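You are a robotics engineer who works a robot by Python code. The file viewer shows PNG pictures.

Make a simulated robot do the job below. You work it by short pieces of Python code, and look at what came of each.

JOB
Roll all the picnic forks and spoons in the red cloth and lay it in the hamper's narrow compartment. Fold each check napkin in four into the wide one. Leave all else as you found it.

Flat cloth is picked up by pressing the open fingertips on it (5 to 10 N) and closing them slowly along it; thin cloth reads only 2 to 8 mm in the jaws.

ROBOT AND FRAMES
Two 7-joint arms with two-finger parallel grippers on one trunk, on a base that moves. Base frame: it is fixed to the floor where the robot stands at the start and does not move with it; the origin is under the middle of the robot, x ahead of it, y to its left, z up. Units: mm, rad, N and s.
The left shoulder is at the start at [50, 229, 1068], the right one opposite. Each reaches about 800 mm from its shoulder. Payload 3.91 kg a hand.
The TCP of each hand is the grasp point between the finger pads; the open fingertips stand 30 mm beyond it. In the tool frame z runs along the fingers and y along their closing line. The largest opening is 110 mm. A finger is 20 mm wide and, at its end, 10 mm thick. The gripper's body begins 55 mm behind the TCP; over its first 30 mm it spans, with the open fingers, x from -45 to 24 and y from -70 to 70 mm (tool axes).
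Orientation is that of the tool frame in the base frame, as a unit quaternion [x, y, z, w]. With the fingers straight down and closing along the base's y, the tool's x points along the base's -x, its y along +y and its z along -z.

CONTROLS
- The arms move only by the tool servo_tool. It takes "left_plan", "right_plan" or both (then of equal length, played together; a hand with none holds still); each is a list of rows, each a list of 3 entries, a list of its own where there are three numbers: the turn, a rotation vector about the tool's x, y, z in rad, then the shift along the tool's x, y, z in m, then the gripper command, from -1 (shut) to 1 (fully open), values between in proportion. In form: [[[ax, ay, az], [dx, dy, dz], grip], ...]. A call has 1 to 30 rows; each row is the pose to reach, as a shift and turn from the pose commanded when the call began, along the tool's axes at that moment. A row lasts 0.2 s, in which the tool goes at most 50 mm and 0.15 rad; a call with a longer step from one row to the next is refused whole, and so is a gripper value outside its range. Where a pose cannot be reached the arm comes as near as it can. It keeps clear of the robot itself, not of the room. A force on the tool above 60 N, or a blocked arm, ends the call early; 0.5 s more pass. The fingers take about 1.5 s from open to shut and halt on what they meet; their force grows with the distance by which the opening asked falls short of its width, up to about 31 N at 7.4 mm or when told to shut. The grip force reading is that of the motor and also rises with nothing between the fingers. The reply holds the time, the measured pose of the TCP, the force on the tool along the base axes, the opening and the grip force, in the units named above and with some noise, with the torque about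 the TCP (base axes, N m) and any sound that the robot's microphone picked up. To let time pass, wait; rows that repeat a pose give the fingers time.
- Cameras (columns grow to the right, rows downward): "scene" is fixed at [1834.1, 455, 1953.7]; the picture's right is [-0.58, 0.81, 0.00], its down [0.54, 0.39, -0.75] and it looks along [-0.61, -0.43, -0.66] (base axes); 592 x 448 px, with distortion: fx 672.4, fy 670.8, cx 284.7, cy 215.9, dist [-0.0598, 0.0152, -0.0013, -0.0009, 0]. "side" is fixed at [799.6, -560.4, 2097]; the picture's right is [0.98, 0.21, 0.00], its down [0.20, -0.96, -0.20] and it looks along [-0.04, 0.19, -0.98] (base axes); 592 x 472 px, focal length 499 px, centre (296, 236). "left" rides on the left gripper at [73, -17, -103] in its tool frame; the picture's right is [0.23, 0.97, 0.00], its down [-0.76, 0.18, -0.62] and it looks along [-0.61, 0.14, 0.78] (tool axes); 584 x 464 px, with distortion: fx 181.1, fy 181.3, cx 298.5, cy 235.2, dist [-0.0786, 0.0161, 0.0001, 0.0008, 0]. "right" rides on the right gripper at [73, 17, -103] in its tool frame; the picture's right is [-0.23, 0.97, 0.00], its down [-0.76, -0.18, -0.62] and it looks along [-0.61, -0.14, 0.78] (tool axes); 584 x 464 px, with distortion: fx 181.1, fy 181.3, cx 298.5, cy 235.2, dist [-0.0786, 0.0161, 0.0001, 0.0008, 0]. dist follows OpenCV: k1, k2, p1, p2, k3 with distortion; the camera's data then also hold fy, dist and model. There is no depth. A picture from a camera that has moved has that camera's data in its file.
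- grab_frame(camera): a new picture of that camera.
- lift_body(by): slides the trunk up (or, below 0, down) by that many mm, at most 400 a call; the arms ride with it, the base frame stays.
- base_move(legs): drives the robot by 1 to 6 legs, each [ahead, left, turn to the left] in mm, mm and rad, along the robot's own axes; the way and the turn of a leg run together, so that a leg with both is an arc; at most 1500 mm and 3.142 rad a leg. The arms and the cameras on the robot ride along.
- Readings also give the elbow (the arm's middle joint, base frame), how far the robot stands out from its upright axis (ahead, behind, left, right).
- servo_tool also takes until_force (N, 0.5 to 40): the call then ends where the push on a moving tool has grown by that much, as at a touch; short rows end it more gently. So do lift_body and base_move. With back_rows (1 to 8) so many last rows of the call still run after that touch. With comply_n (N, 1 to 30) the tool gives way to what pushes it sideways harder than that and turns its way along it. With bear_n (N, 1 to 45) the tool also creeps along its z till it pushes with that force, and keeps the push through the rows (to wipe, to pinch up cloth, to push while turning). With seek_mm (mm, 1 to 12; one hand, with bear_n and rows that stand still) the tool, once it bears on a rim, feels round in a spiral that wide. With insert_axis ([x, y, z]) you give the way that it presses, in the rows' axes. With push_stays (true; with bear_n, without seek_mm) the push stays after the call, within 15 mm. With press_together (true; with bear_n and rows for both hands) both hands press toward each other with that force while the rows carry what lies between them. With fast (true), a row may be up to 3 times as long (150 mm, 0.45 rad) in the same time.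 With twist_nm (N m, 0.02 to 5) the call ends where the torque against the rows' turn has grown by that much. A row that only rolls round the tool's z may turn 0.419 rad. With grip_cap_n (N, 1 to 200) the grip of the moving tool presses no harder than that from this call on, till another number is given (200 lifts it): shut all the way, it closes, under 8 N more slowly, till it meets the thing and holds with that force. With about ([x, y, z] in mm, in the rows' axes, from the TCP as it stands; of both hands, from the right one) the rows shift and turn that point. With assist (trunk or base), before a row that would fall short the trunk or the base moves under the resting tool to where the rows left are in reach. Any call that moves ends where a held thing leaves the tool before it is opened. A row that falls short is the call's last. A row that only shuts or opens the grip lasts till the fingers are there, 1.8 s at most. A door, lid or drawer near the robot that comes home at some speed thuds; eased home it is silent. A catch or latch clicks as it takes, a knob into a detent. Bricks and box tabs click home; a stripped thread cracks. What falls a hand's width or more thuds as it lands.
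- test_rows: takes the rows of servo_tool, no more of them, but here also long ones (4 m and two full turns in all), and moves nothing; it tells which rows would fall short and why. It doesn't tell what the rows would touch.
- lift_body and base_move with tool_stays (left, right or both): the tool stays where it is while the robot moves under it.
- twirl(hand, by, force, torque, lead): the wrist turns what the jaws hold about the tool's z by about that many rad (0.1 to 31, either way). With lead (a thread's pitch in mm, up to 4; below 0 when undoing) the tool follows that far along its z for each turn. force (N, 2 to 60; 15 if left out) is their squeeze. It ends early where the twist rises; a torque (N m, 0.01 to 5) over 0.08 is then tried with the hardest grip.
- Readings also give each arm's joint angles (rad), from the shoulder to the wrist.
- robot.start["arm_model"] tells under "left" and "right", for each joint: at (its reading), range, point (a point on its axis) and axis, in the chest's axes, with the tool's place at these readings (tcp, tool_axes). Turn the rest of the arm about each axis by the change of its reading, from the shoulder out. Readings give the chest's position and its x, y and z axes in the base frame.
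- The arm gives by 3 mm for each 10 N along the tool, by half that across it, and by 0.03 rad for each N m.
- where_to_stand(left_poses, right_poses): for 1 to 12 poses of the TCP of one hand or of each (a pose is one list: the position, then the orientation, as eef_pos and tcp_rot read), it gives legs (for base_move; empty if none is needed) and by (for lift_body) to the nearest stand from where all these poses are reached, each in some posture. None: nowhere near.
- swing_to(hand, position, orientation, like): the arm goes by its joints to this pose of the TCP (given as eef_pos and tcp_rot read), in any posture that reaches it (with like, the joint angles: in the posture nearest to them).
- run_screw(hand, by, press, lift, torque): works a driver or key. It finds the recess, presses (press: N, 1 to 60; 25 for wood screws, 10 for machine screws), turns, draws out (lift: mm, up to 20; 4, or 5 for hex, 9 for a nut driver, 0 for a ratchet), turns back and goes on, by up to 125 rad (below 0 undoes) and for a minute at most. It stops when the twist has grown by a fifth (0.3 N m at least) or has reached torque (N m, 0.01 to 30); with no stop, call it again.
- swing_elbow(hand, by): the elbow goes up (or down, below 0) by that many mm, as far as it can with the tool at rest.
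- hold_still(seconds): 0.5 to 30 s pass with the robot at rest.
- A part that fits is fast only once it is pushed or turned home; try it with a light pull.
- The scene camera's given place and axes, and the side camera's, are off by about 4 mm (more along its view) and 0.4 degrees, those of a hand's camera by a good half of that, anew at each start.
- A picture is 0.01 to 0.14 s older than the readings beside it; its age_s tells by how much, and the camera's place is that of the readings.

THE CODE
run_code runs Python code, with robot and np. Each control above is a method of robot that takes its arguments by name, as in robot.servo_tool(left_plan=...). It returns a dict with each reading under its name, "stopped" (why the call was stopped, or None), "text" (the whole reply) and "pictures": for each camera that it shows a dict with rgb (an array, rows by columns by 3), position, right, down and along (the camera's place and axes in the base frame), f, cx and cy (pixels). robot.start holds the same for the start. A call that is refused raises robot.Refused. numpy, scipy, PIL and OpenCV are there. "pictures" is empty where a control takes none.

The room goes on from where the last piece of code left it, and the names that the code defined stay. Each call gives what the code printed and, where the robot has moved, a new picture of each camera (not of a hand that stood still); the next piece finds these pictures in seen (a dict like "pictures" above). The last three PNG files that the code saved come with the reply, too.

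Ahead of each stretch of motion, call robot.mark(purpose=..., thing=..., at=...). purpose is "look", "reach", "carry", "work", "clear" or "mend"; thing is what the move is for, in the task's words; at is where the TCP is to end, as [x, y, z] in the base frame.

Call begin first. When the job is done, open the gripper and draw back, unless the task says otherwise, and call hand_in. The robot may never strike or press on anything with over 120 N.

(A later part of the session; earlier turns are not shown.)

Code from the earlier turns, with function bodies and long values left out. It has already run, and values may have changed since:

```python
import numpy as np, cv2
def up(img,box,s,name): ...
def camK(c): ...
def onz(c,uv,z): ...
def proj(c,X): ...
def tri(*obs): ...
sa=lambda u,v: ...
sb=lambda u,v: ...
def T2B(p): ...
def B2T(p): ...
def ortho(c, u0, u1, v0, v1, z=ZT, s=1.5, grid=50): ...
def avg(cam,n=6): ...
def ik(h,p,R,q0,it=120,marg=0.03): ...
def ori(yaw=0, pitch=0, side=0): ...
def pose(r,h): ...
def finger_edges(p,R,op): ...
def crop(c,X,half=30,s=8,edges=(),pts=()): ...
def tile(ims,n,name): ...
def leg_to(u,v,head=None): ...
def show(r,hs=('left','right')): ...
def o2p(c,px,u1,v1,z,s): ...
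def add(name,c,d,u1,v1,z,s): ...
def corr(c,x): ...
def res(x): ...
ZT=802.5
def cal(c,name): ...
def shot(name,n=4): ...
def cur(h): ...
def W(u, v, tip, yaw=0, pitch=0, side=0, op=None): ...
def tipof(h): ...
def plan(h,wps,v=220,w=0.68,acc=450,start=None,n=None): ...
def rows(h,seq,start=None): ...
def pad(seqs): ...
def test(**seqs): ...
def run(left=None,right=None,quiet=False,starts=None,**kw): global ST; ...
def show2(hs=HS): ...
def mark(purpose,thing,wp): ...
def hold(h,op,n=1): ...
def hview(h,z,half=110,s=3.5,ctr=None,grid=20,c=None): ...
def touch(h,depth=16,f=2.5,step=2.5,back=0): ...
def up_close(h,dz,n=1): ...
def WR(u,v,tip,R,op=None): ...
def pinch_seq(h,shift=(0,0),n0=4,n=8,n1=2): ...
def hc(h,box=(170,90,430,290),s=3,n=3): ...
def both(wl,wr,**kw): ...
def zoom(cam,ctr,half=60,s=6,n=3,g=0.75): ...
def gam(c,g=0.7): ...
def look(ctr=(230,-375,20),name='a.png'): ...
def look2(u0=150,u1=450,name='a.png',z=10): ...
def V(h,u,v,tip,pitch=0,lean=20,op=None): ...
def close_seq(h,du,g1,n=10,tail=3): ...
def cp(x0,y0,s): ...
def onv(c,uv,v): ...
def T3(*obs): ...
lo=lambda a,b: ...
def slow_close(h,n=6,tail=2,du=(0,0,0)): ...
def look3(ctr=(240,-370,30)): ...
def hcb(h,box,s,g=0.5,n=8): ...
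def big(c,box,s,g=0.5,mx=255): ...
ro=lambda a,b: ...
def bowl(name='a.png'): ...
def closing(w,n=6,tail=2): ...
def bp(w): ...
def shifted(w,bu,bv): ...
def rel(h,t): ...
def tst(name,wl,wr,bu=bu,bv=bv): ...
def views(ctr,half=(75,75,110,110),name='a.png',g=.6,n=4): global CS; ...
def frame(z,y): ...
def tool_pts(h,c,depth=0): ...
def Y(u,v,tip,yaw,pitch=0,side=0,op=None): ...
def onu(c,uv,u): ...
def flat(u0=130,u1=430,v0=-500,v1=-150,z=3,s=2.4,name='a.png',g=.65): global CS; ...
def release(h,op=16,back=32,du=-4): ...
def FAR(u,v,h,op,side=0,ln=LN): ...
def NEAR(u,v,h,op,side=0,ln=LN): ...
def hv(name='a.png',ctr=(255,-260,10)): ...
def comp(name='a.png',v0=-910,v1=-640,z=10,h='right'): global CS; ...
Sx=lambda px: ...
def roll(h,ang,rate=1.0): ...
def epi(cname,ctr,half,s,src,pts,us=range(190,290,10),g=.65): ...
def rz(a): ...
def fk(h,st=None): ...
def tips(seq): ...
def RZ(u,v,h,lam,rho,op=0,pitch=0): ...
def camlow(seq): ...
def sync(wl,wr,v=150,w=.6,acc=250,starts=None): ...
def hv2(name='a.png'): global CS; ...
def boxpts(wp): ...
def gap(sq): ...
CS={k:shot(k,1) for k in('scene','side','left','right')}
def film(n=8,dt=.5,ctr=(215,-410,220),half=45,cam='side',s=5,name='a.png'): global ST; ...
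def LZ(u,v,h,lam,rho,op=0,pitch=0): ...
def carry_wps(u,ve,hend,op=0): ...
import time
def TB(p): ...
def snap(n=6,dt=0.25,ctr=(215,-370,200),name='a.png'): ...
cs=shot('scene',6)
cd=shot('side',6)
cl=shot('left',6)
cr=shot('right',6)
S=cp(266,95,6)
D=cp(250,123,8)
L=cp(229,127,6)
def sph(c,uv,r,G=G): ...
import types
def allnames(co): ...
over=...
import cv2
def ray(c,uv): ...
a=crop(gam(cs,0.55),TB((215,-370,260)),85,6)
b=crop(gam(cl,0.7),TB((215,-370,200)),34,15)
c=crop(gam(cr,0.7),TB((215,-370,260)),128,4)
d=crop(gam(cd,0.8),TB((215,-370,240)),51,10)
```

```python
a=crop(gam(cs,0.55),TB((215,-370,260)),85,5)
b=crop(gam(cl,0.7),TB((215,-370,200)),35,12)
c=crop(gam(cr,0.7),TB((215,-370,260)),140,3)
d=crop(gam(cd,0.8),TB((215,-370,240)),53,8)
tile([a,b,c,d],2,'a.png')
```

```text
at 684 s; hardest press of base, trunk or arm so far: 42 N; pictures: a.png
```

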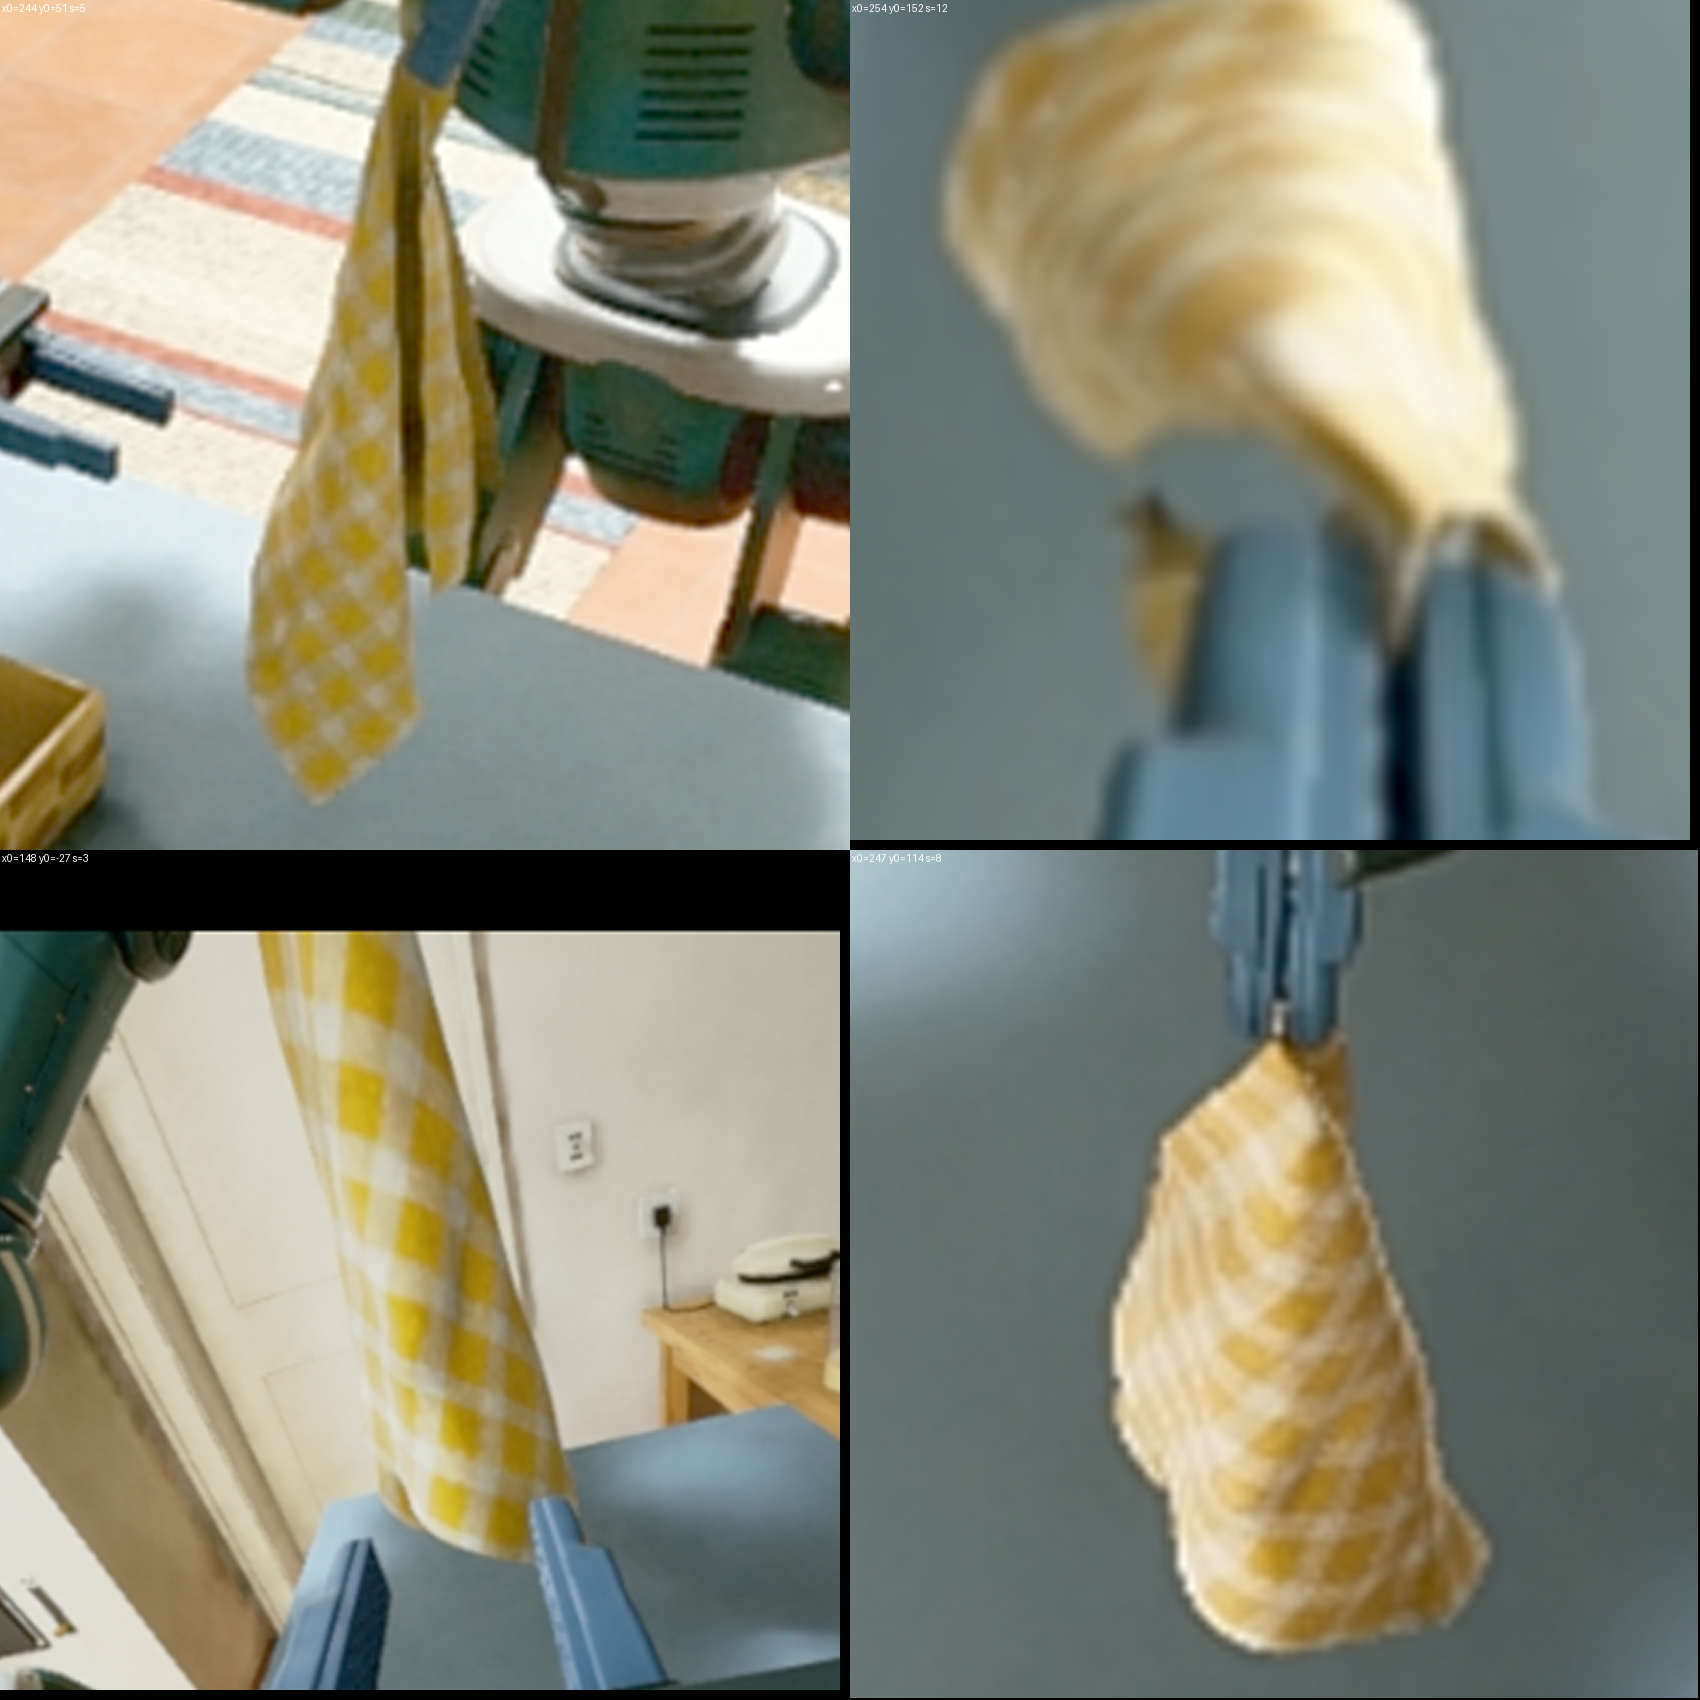

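```python
S=cp(244,51,5); D=cp(247,114,8); L=cp(254,152,12); Rr=cp(148,-27,3)
print('P1 ray',[(h,B2T(onz(cd,D(315,285),ZT+h))[:2].round()) for h in (160,190,220,250,280)])
print('P1/C',T3((cs,S(500,487)),(cd,D(315,285))))
print('flap/C',T3((cs,S(500,487)),(cd,D(495,190))))
print('flap/B',T3((cs,S(435,595)),(cd,D(495,190))))
pp=[onz(cd,D(315,285),ZT+h) for h in (160,190,220,250,280,310)]
pq=[onz(cd,D(495,190),ZT+h) for h in (160,190,220,250,280,310)]
a=crop(gam(cs,0.45),TB((215,-335,260)),42,10,pts=pp)
b=crop(gam(cs,0.45),TB((215,-335,260)),42,10,pts=pq)
c=crop(gam(cl,0.7),TB((215,-340,200)),52,8,pts=pp+pq)
d=crop(gam(cr,0.7),TB((215,-370,300)),105,4,pts=pp+pq)
tile([a,b,c,d],2,'a.png')
```

```text
P1 ray [(160, array([ 175., -300.])), (190, array([ 177., -311.])), (220, array([ 178., -323.])), (250, array([ 180., -335.])), (280, array([ 182., -346.]))]
P1/C (array([ 184.7, -333.6,  224.1]), [10.3, 10.3])
flap/C (array([ 232.3, -314.5,  260.6]), [9.2, 9.2])
flap/B (array([ 245.4, -315.5,  217.3]), [31.3, 31.3])
at 684 s; hardest press of base, trunk or arm so far: 42 N; pictures: a.png
```

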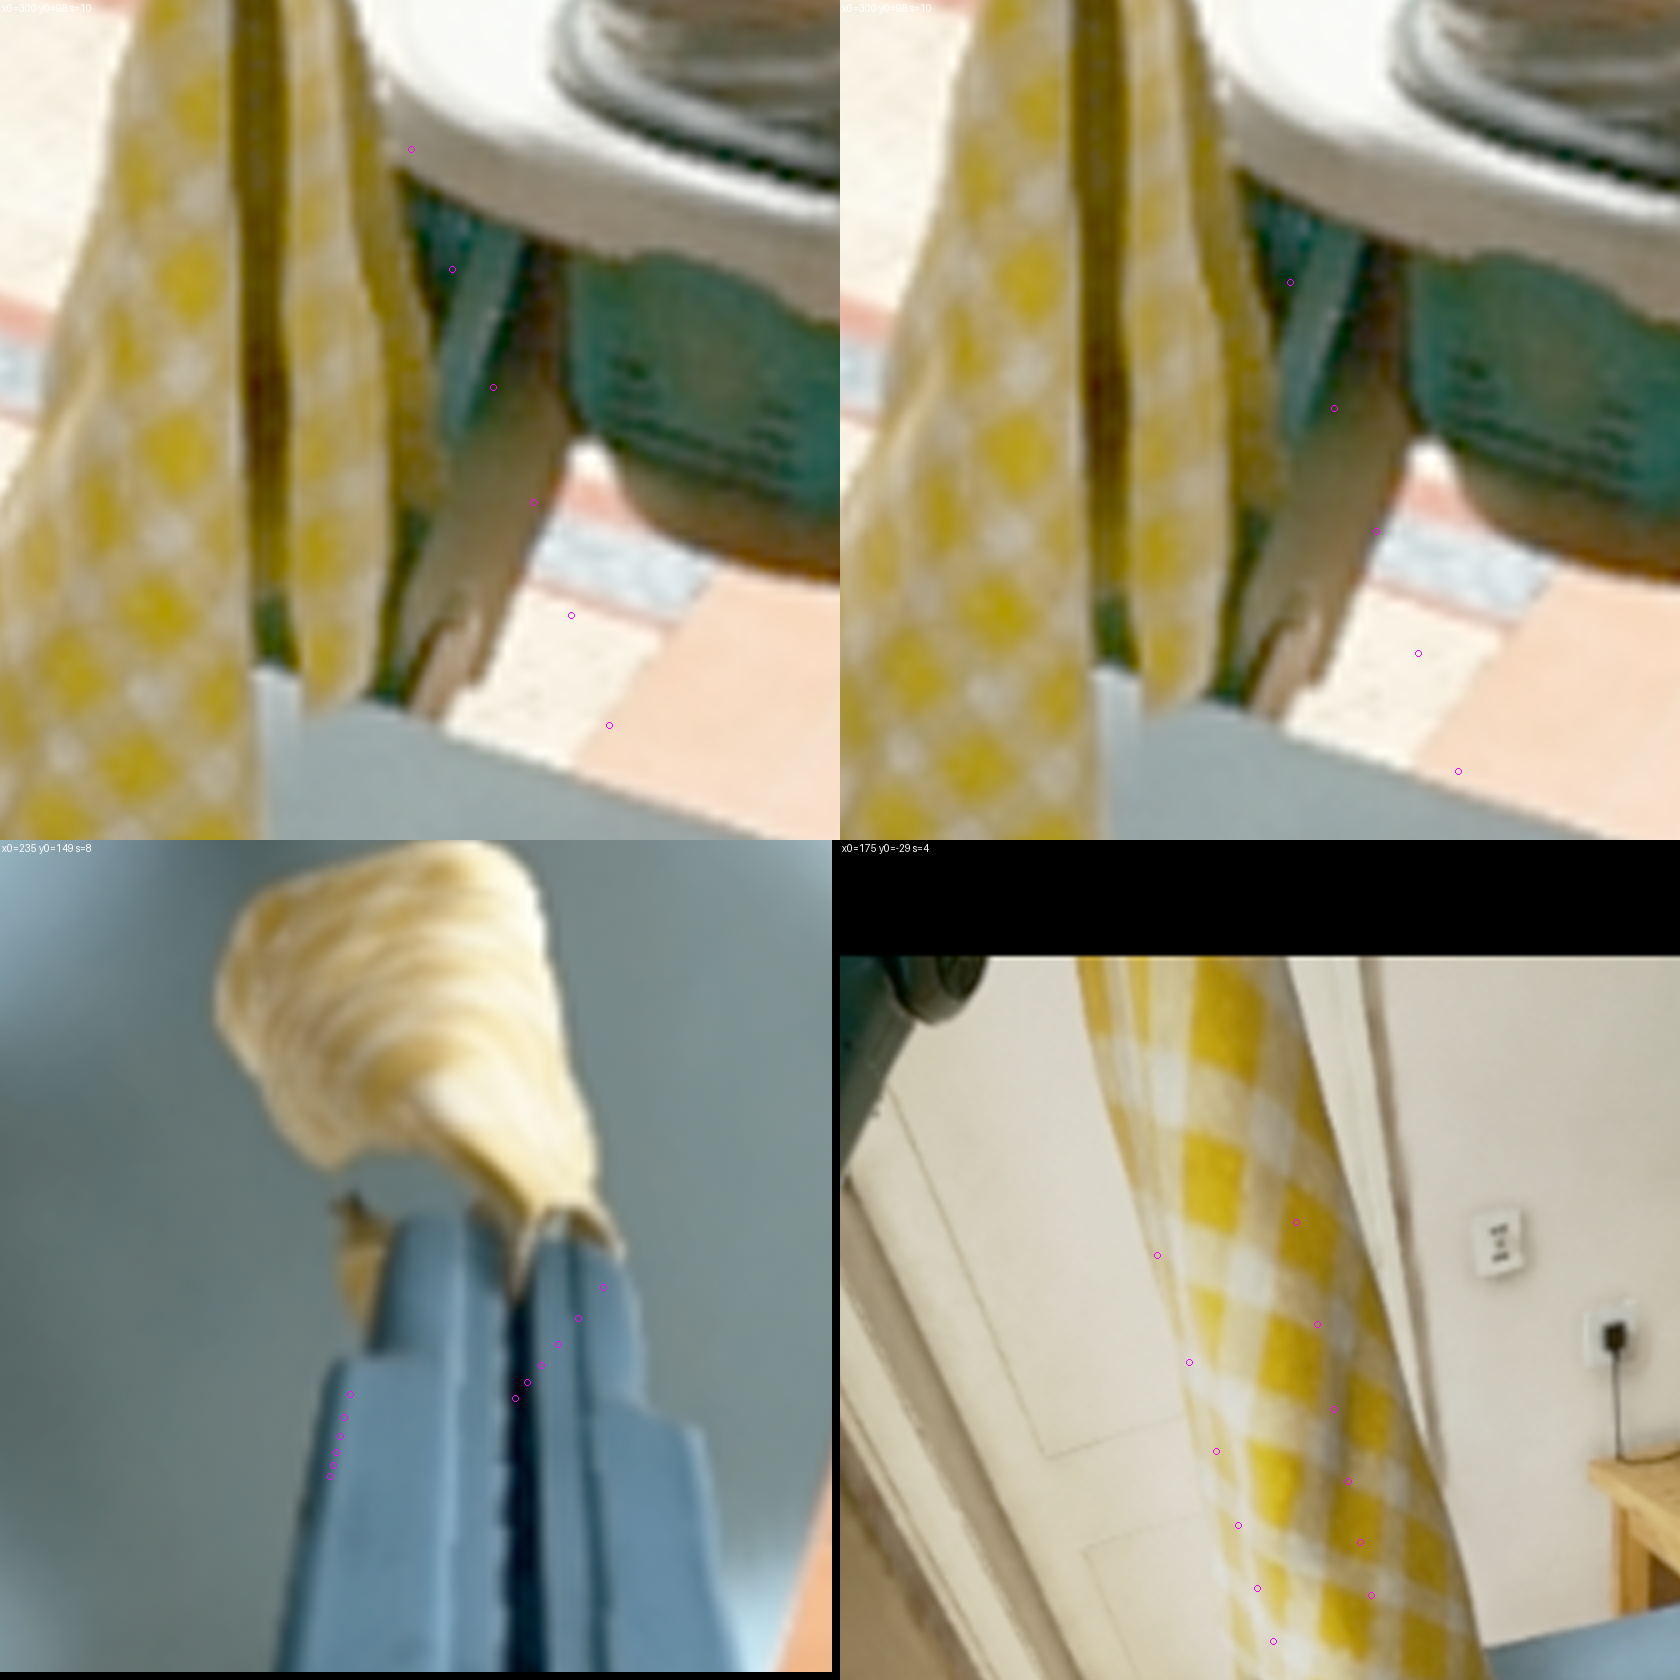

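```python
print(np.round(rz(30),2))
def VL(u,v,h,th,lean): return WR(u,v,h,rz(th)@V('left',u,v,h,0,lean)[1],0)
for (uu,vv,ln) in ((190,-345,12),(190,-345,20),(195,-365,8)):
    wl=[VL(215+(uu-215)*k,-370+(vv+370)*k,440,165*k,20+(ln-20)*k) for k in (0.25,0.5,0.75,1.0)]
    sq=plan('left',wl,v=120,w=0.62,acc=70)
    print(uu,vv,ln,len(sq)); test(left=sq)
```

```text
[[ 0.87 -0.5   0.  ]
 [ 0.5   0.87  0.  ]
 [ 0.    0.    1.  ]]
190 -345 12 29
29 rows: every row is in reach
190 -345 20 29
29 rows: every row is in reach
195 -365 8 29
29 rows: every row is in reach
at 684 s; hardest press of base, trunk or arm so far: 42 N; pictures: scene, side
```

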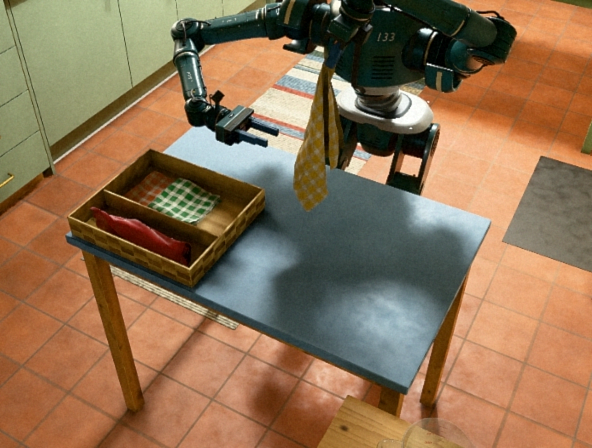

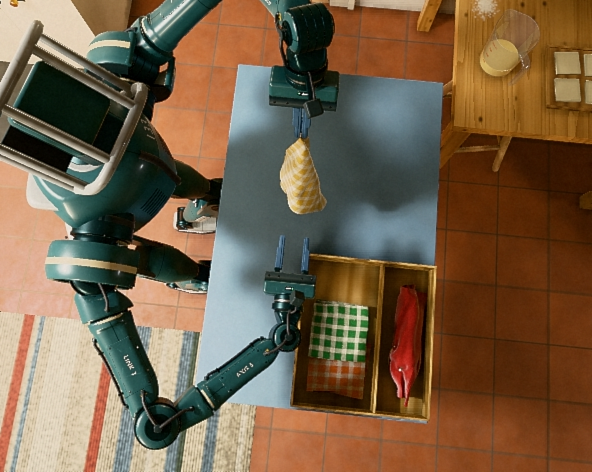

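```python
uu,vv,ln=190,-355,12
wl=[VL(215+(uu-215)*k,-370+(vv+370)*k,440,165*k,20+(ln-20)*k) for k in (0.25,0.5,0.75,1.0)]
sq=plan('left',wl,v=120,w=0.62,acc=70)
mark('work','yellow check napkin',wl[-1])
run(left=sq)
time.sleep(2.5)
snap(n=3,dt=0.3,ctr=(200,-360,200),name='b.png')
views((200,-360,220),(70,55,70,130),'a.png',g=0.55,n=2)
```

```text
t 690.0 stopped: None ["left joints allow a turn about the tool's z of: [5.236, -1.047]", 'hardest press of base, trunk or arm so far: 42 N', 'stops so far: 1']
  left tip [ 190.6 -354.9  439.8] z [ 0.05  0.21 -0.98] y [ 0.96 -0.26 -0.  ] F [ 0.1 -0.5  0.2] op 1.8 gf 30.2 q [ 2.7   0.12 -2.17  1.28 -0.61  1.8   2.14]
at 690 s; hardest press of base, trunk or arm so far: 42 N; pictures: scene, left, side, b.png, a.png
```

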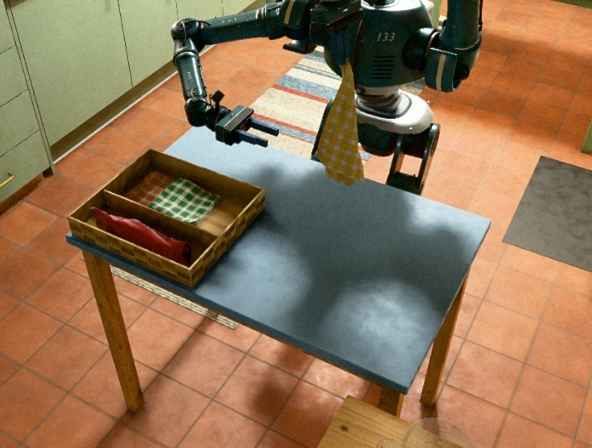

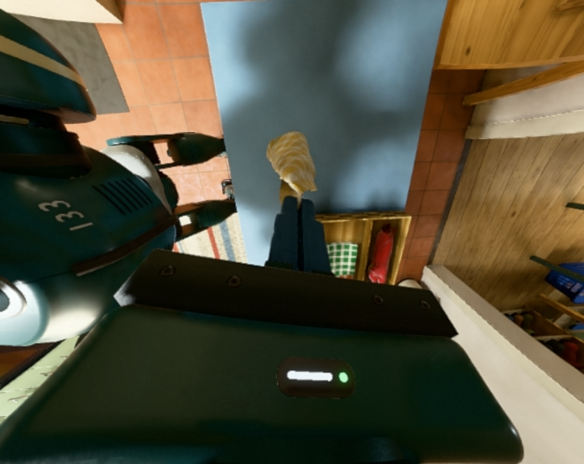

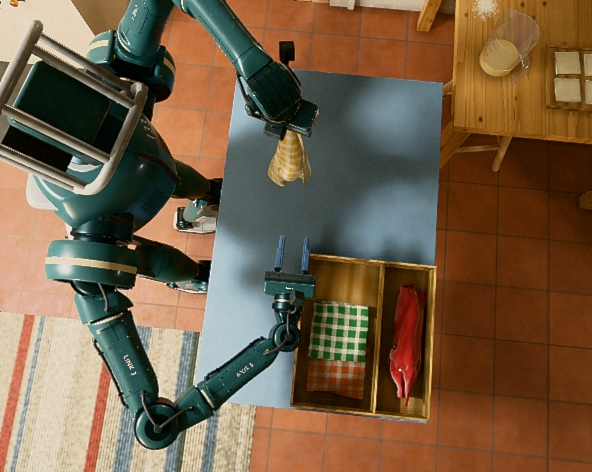

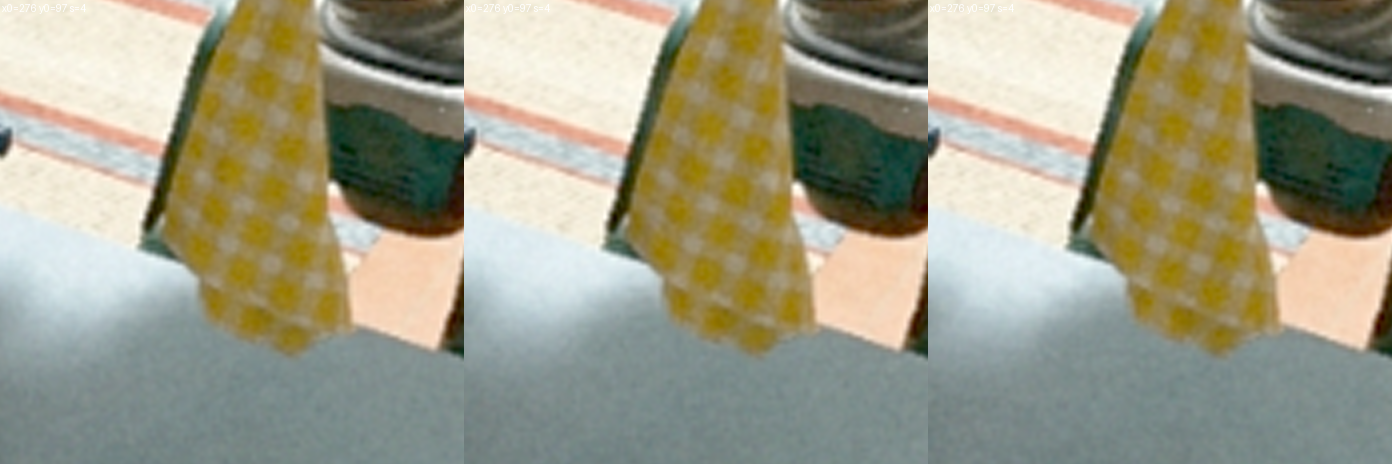

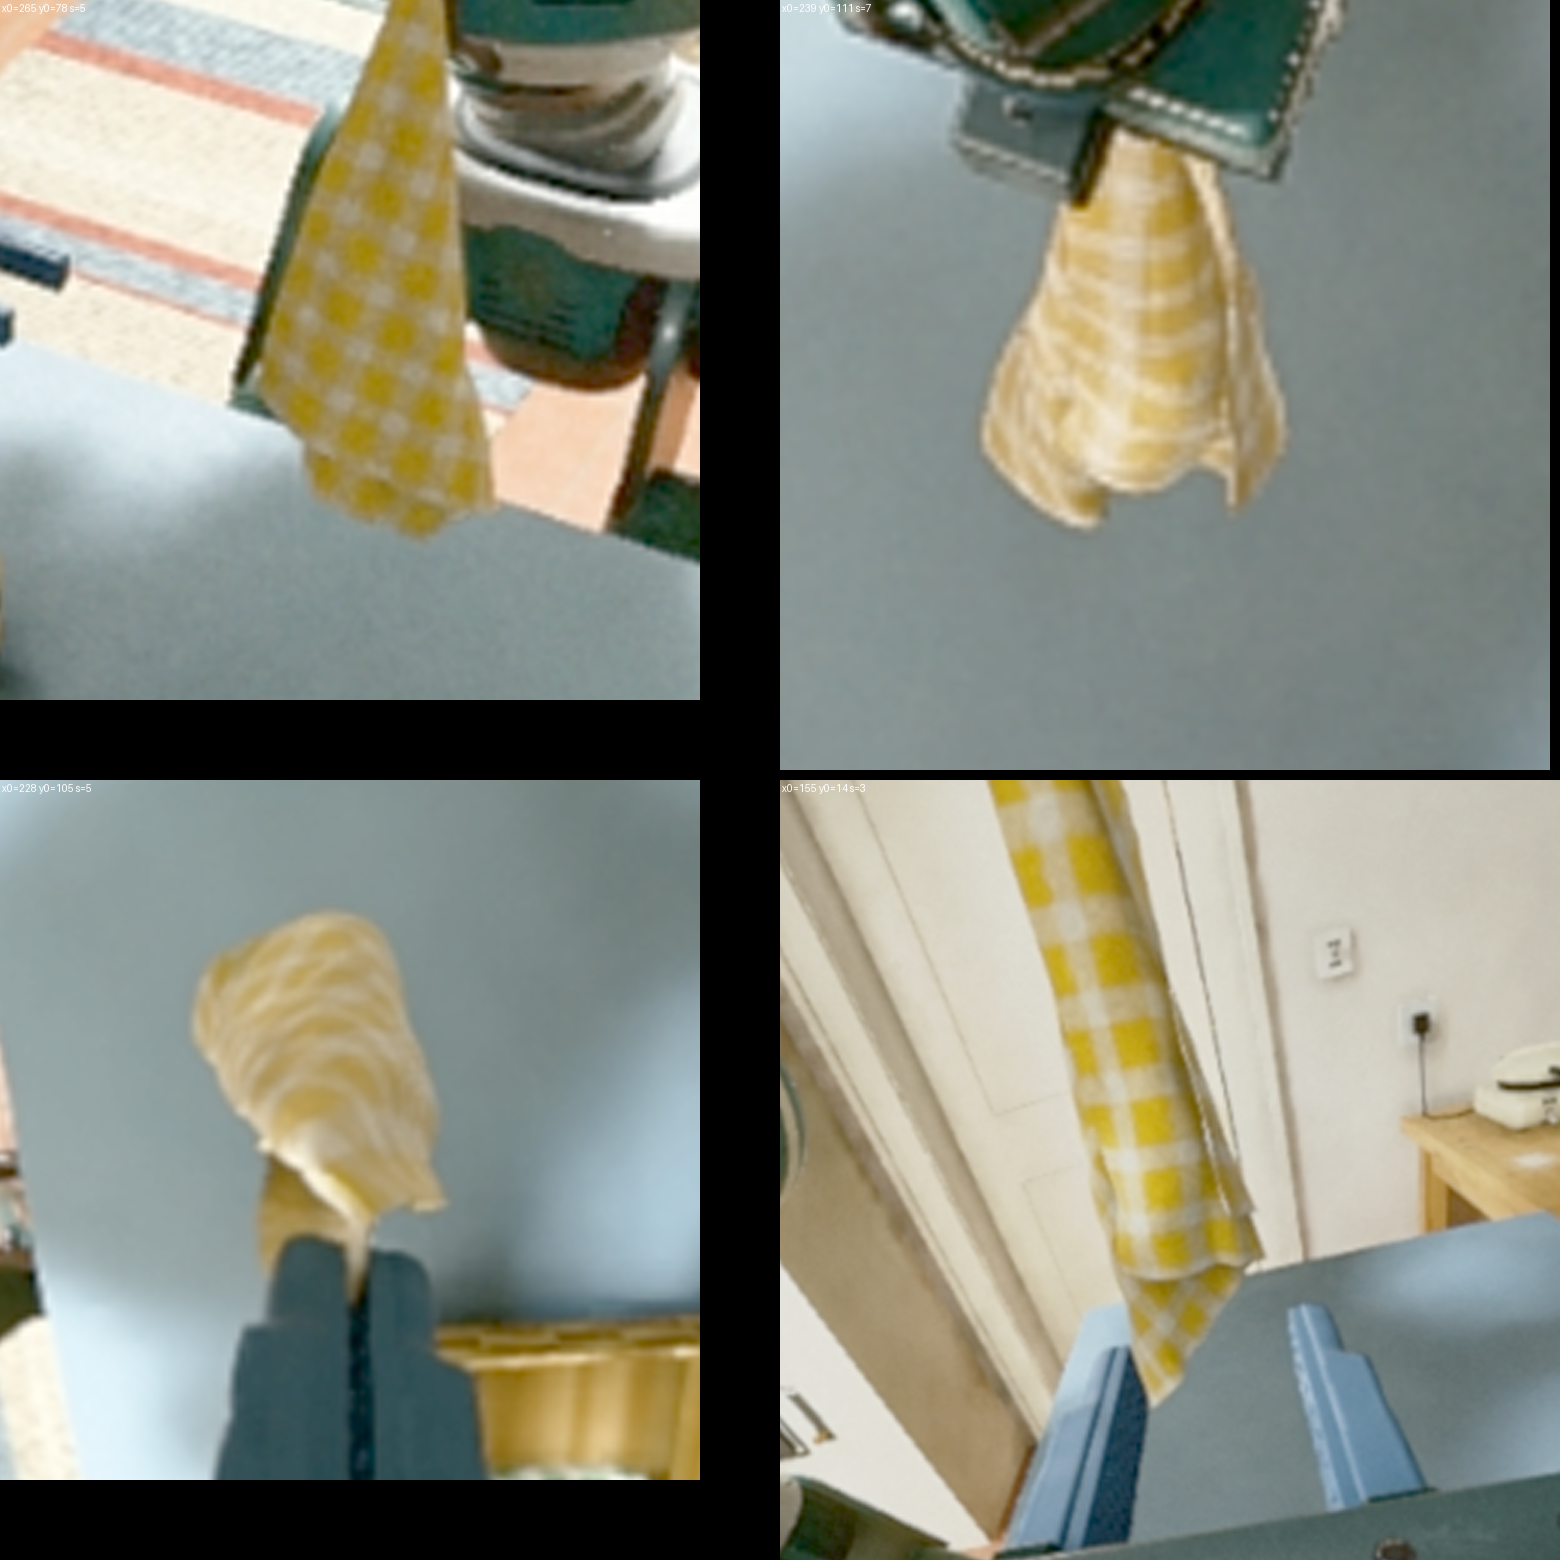

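```python
film(n=4,dt=0.5,ctr=(205,-375,210),half=36,cam='side',s=6,name='b.png')
cs=shot('scene',6); cd=shot('side',6); cl=shot('left',6); cr=shot('right',6)
Q=(225,-385,205)
a=crop(gam(cs,0.5),TB(Q),35,12); b=crop(gam(cd,0.75),TB(Q),30,14)
c=crop(gam(cl,0.6),TB(Q),35,12); d=crop(gam(cr,0.7),TB(Q),60,7)
tile([a,b,c,d],2,'a.png')
```

```text
at 693 s; hardest press of base, trunk or arm so far: 42 N; pictures: scene, side, b.png, a.png
```

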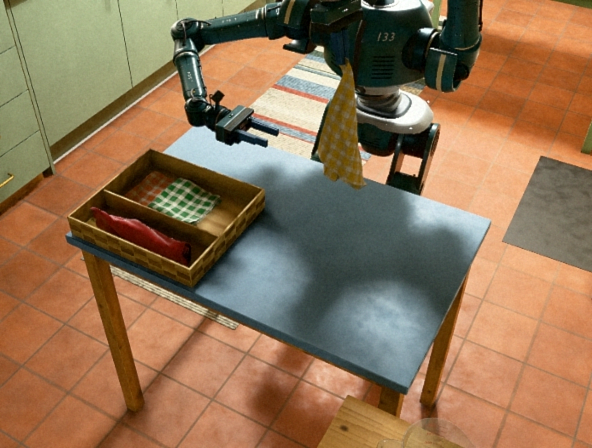

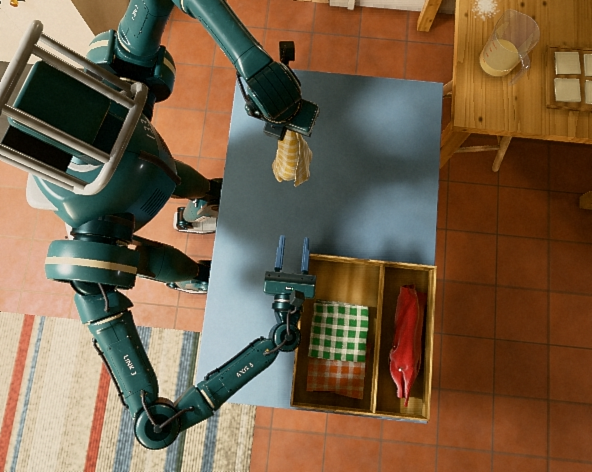

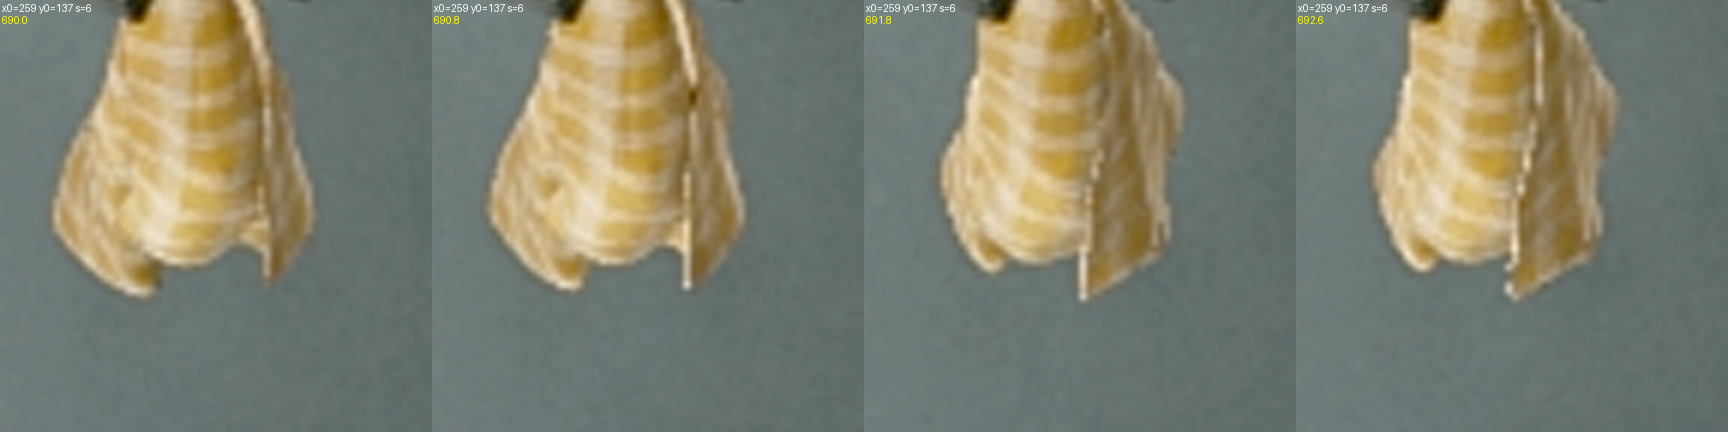

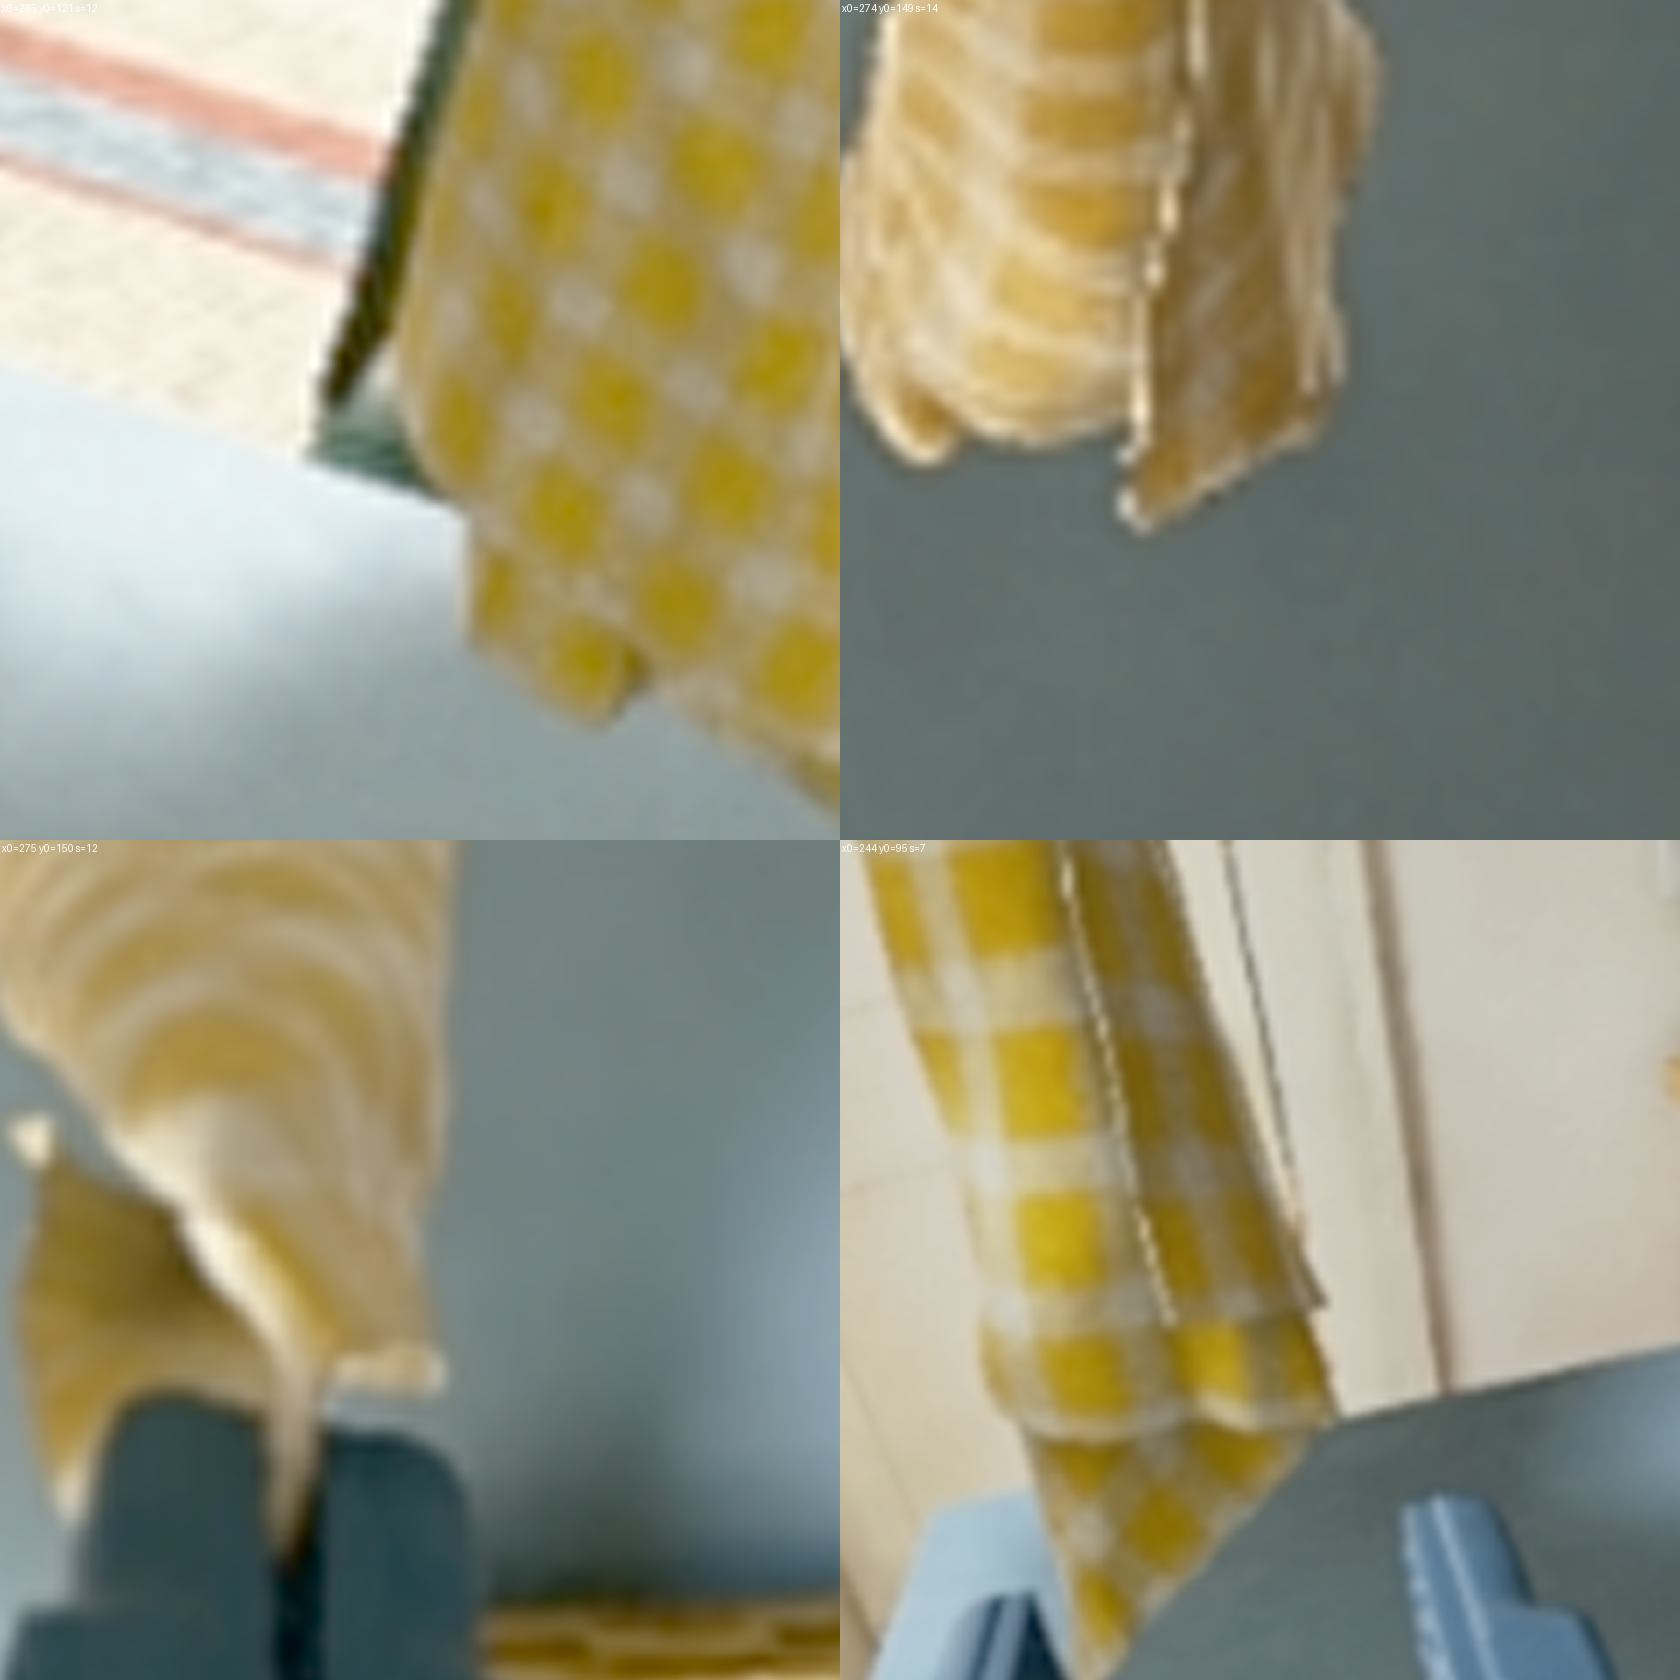

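```python
D=cp(274,149,14); Rr=cp(244,95,7); S=cp(285,121,12)
print('now',T3((cd,D(295,520)),(cr,Rr(330,485))))
print('hem2',T3((cd,D(475,435)),(cr,Rr(485,468))))
print('690',T3((CS['side'],cp(239,111,7)(455,515)),(CS['right'],cp(155,14,3)(448,435))), T3((CS['side'],cp(239,111,7)(455,515)),(CS['scene'],cp(265,78,5)(262,395))))
print('hem1 up',[ (y,onv(cr,Rr(x,y),-400).round()) for x,y in ((330,485),(285,280),(225,20))])
print('strip',T3((cd,D(200,440)),(cr,Rr(260,600))), 'strip inner',T3((cd,D(290,425)),(cr,Rr(340,570))))
```

```text
now (array([ 205.5, -401.7,  202.9]), [0.5, 0.5])
hem2 (array([ 234.5, -381. ,  192.4]), [0.8, 0.8])
690 (array([ 224.9, -396.4,  203.9]), [1.0, 1.0]) (array([ 225.3, -394. ,  198.8]), [0.9, 0.9])
hem1 up [(485, array([ 205., -400.,  202.])), (280, array([ 206., -400.,  240.])), (20, array([ 207., -400.,  280.]))]
strip (array([ 184.6, -381.7,  175.6]), [3.4, 3.4]) strip inner (array([ 201.2, -377.3,  176.3]), [1.5, 1.5])
at 693 s; hardest press of base, trunk or arm so far: 42 N; pictures: none, as the robot has not moved
```

```python
N=19
sl=[VL(190,-355,440,165+34*(k+1)/N,12) for k in range(N)]
wr=[V('right',233,-432,195,0,100,44)]
sr=plan('right',wr,v=45,acc=60,n=N)
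print(len(sr)); test(left=sl,right=sr)
mark('reach','yellow check napkin',wr[-1])
run(left=sl,right=sr)
print(fk('right')[3:6] if True else '')
film(n=4,dt=0.5,ctr=(220,-385,210),half=36,cam='side',s=6,name='b.png')
cs=shot('scene',6); cd=shot('side',6); cl=shot('left',6); cr=shot('right',6)
Q=(230,-390,205)
a=crop(gam(cs,0.5),TB(Q),35,12); b=crop(gam(cd,0.75),TB(Q),30,14)
c=crop(gam(cl,0.6),TB(Q),35,12); d=crop(gam(cr,0.7),TB(Q),70,6)
tile([a,b,c,d],2,'a.png')
```

```text
19
19 rows: every row is in reach
t 696.7 stopped: None ["left joints allow a turn about the tool's z of: [5.76, -0.524]", "right joints allow a turn about the tool's z of: [5.76, -1.745]", 'hardest press of base, trunk or arm so far: 42 N', 'stops so far: 1']
  left tip [ 189.6 -354.6  440. ] z [-0.06  0.2  -0.98] y [0.94 0.33 0.  ] F [ 0.3 -0.2  0.3] op 1.8 gf 31.5 q [ 2.68  0.06 -2.25  1.18 -0.49  1.88  2.66]
  right tip [ 233.1 -431.6  194.7] z [-0.    0.99  0.17] y [1. 0. 0.] F [-0.  -3.8 -0.1] op 42.4 gf 0.1 q [ 1.04  0.81 -1.4   1.71  0.06  0.75 -2.03]
[[  36.65 -868.06  215.17]
 [ 109.02 -806.28  191.27]
 [ 233.65 -648.53  156.57]]
at 699 s; hardest press of base, trunk or arm so far: 42 N; pictures: scene, right, left, side, b.png, a.png
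```

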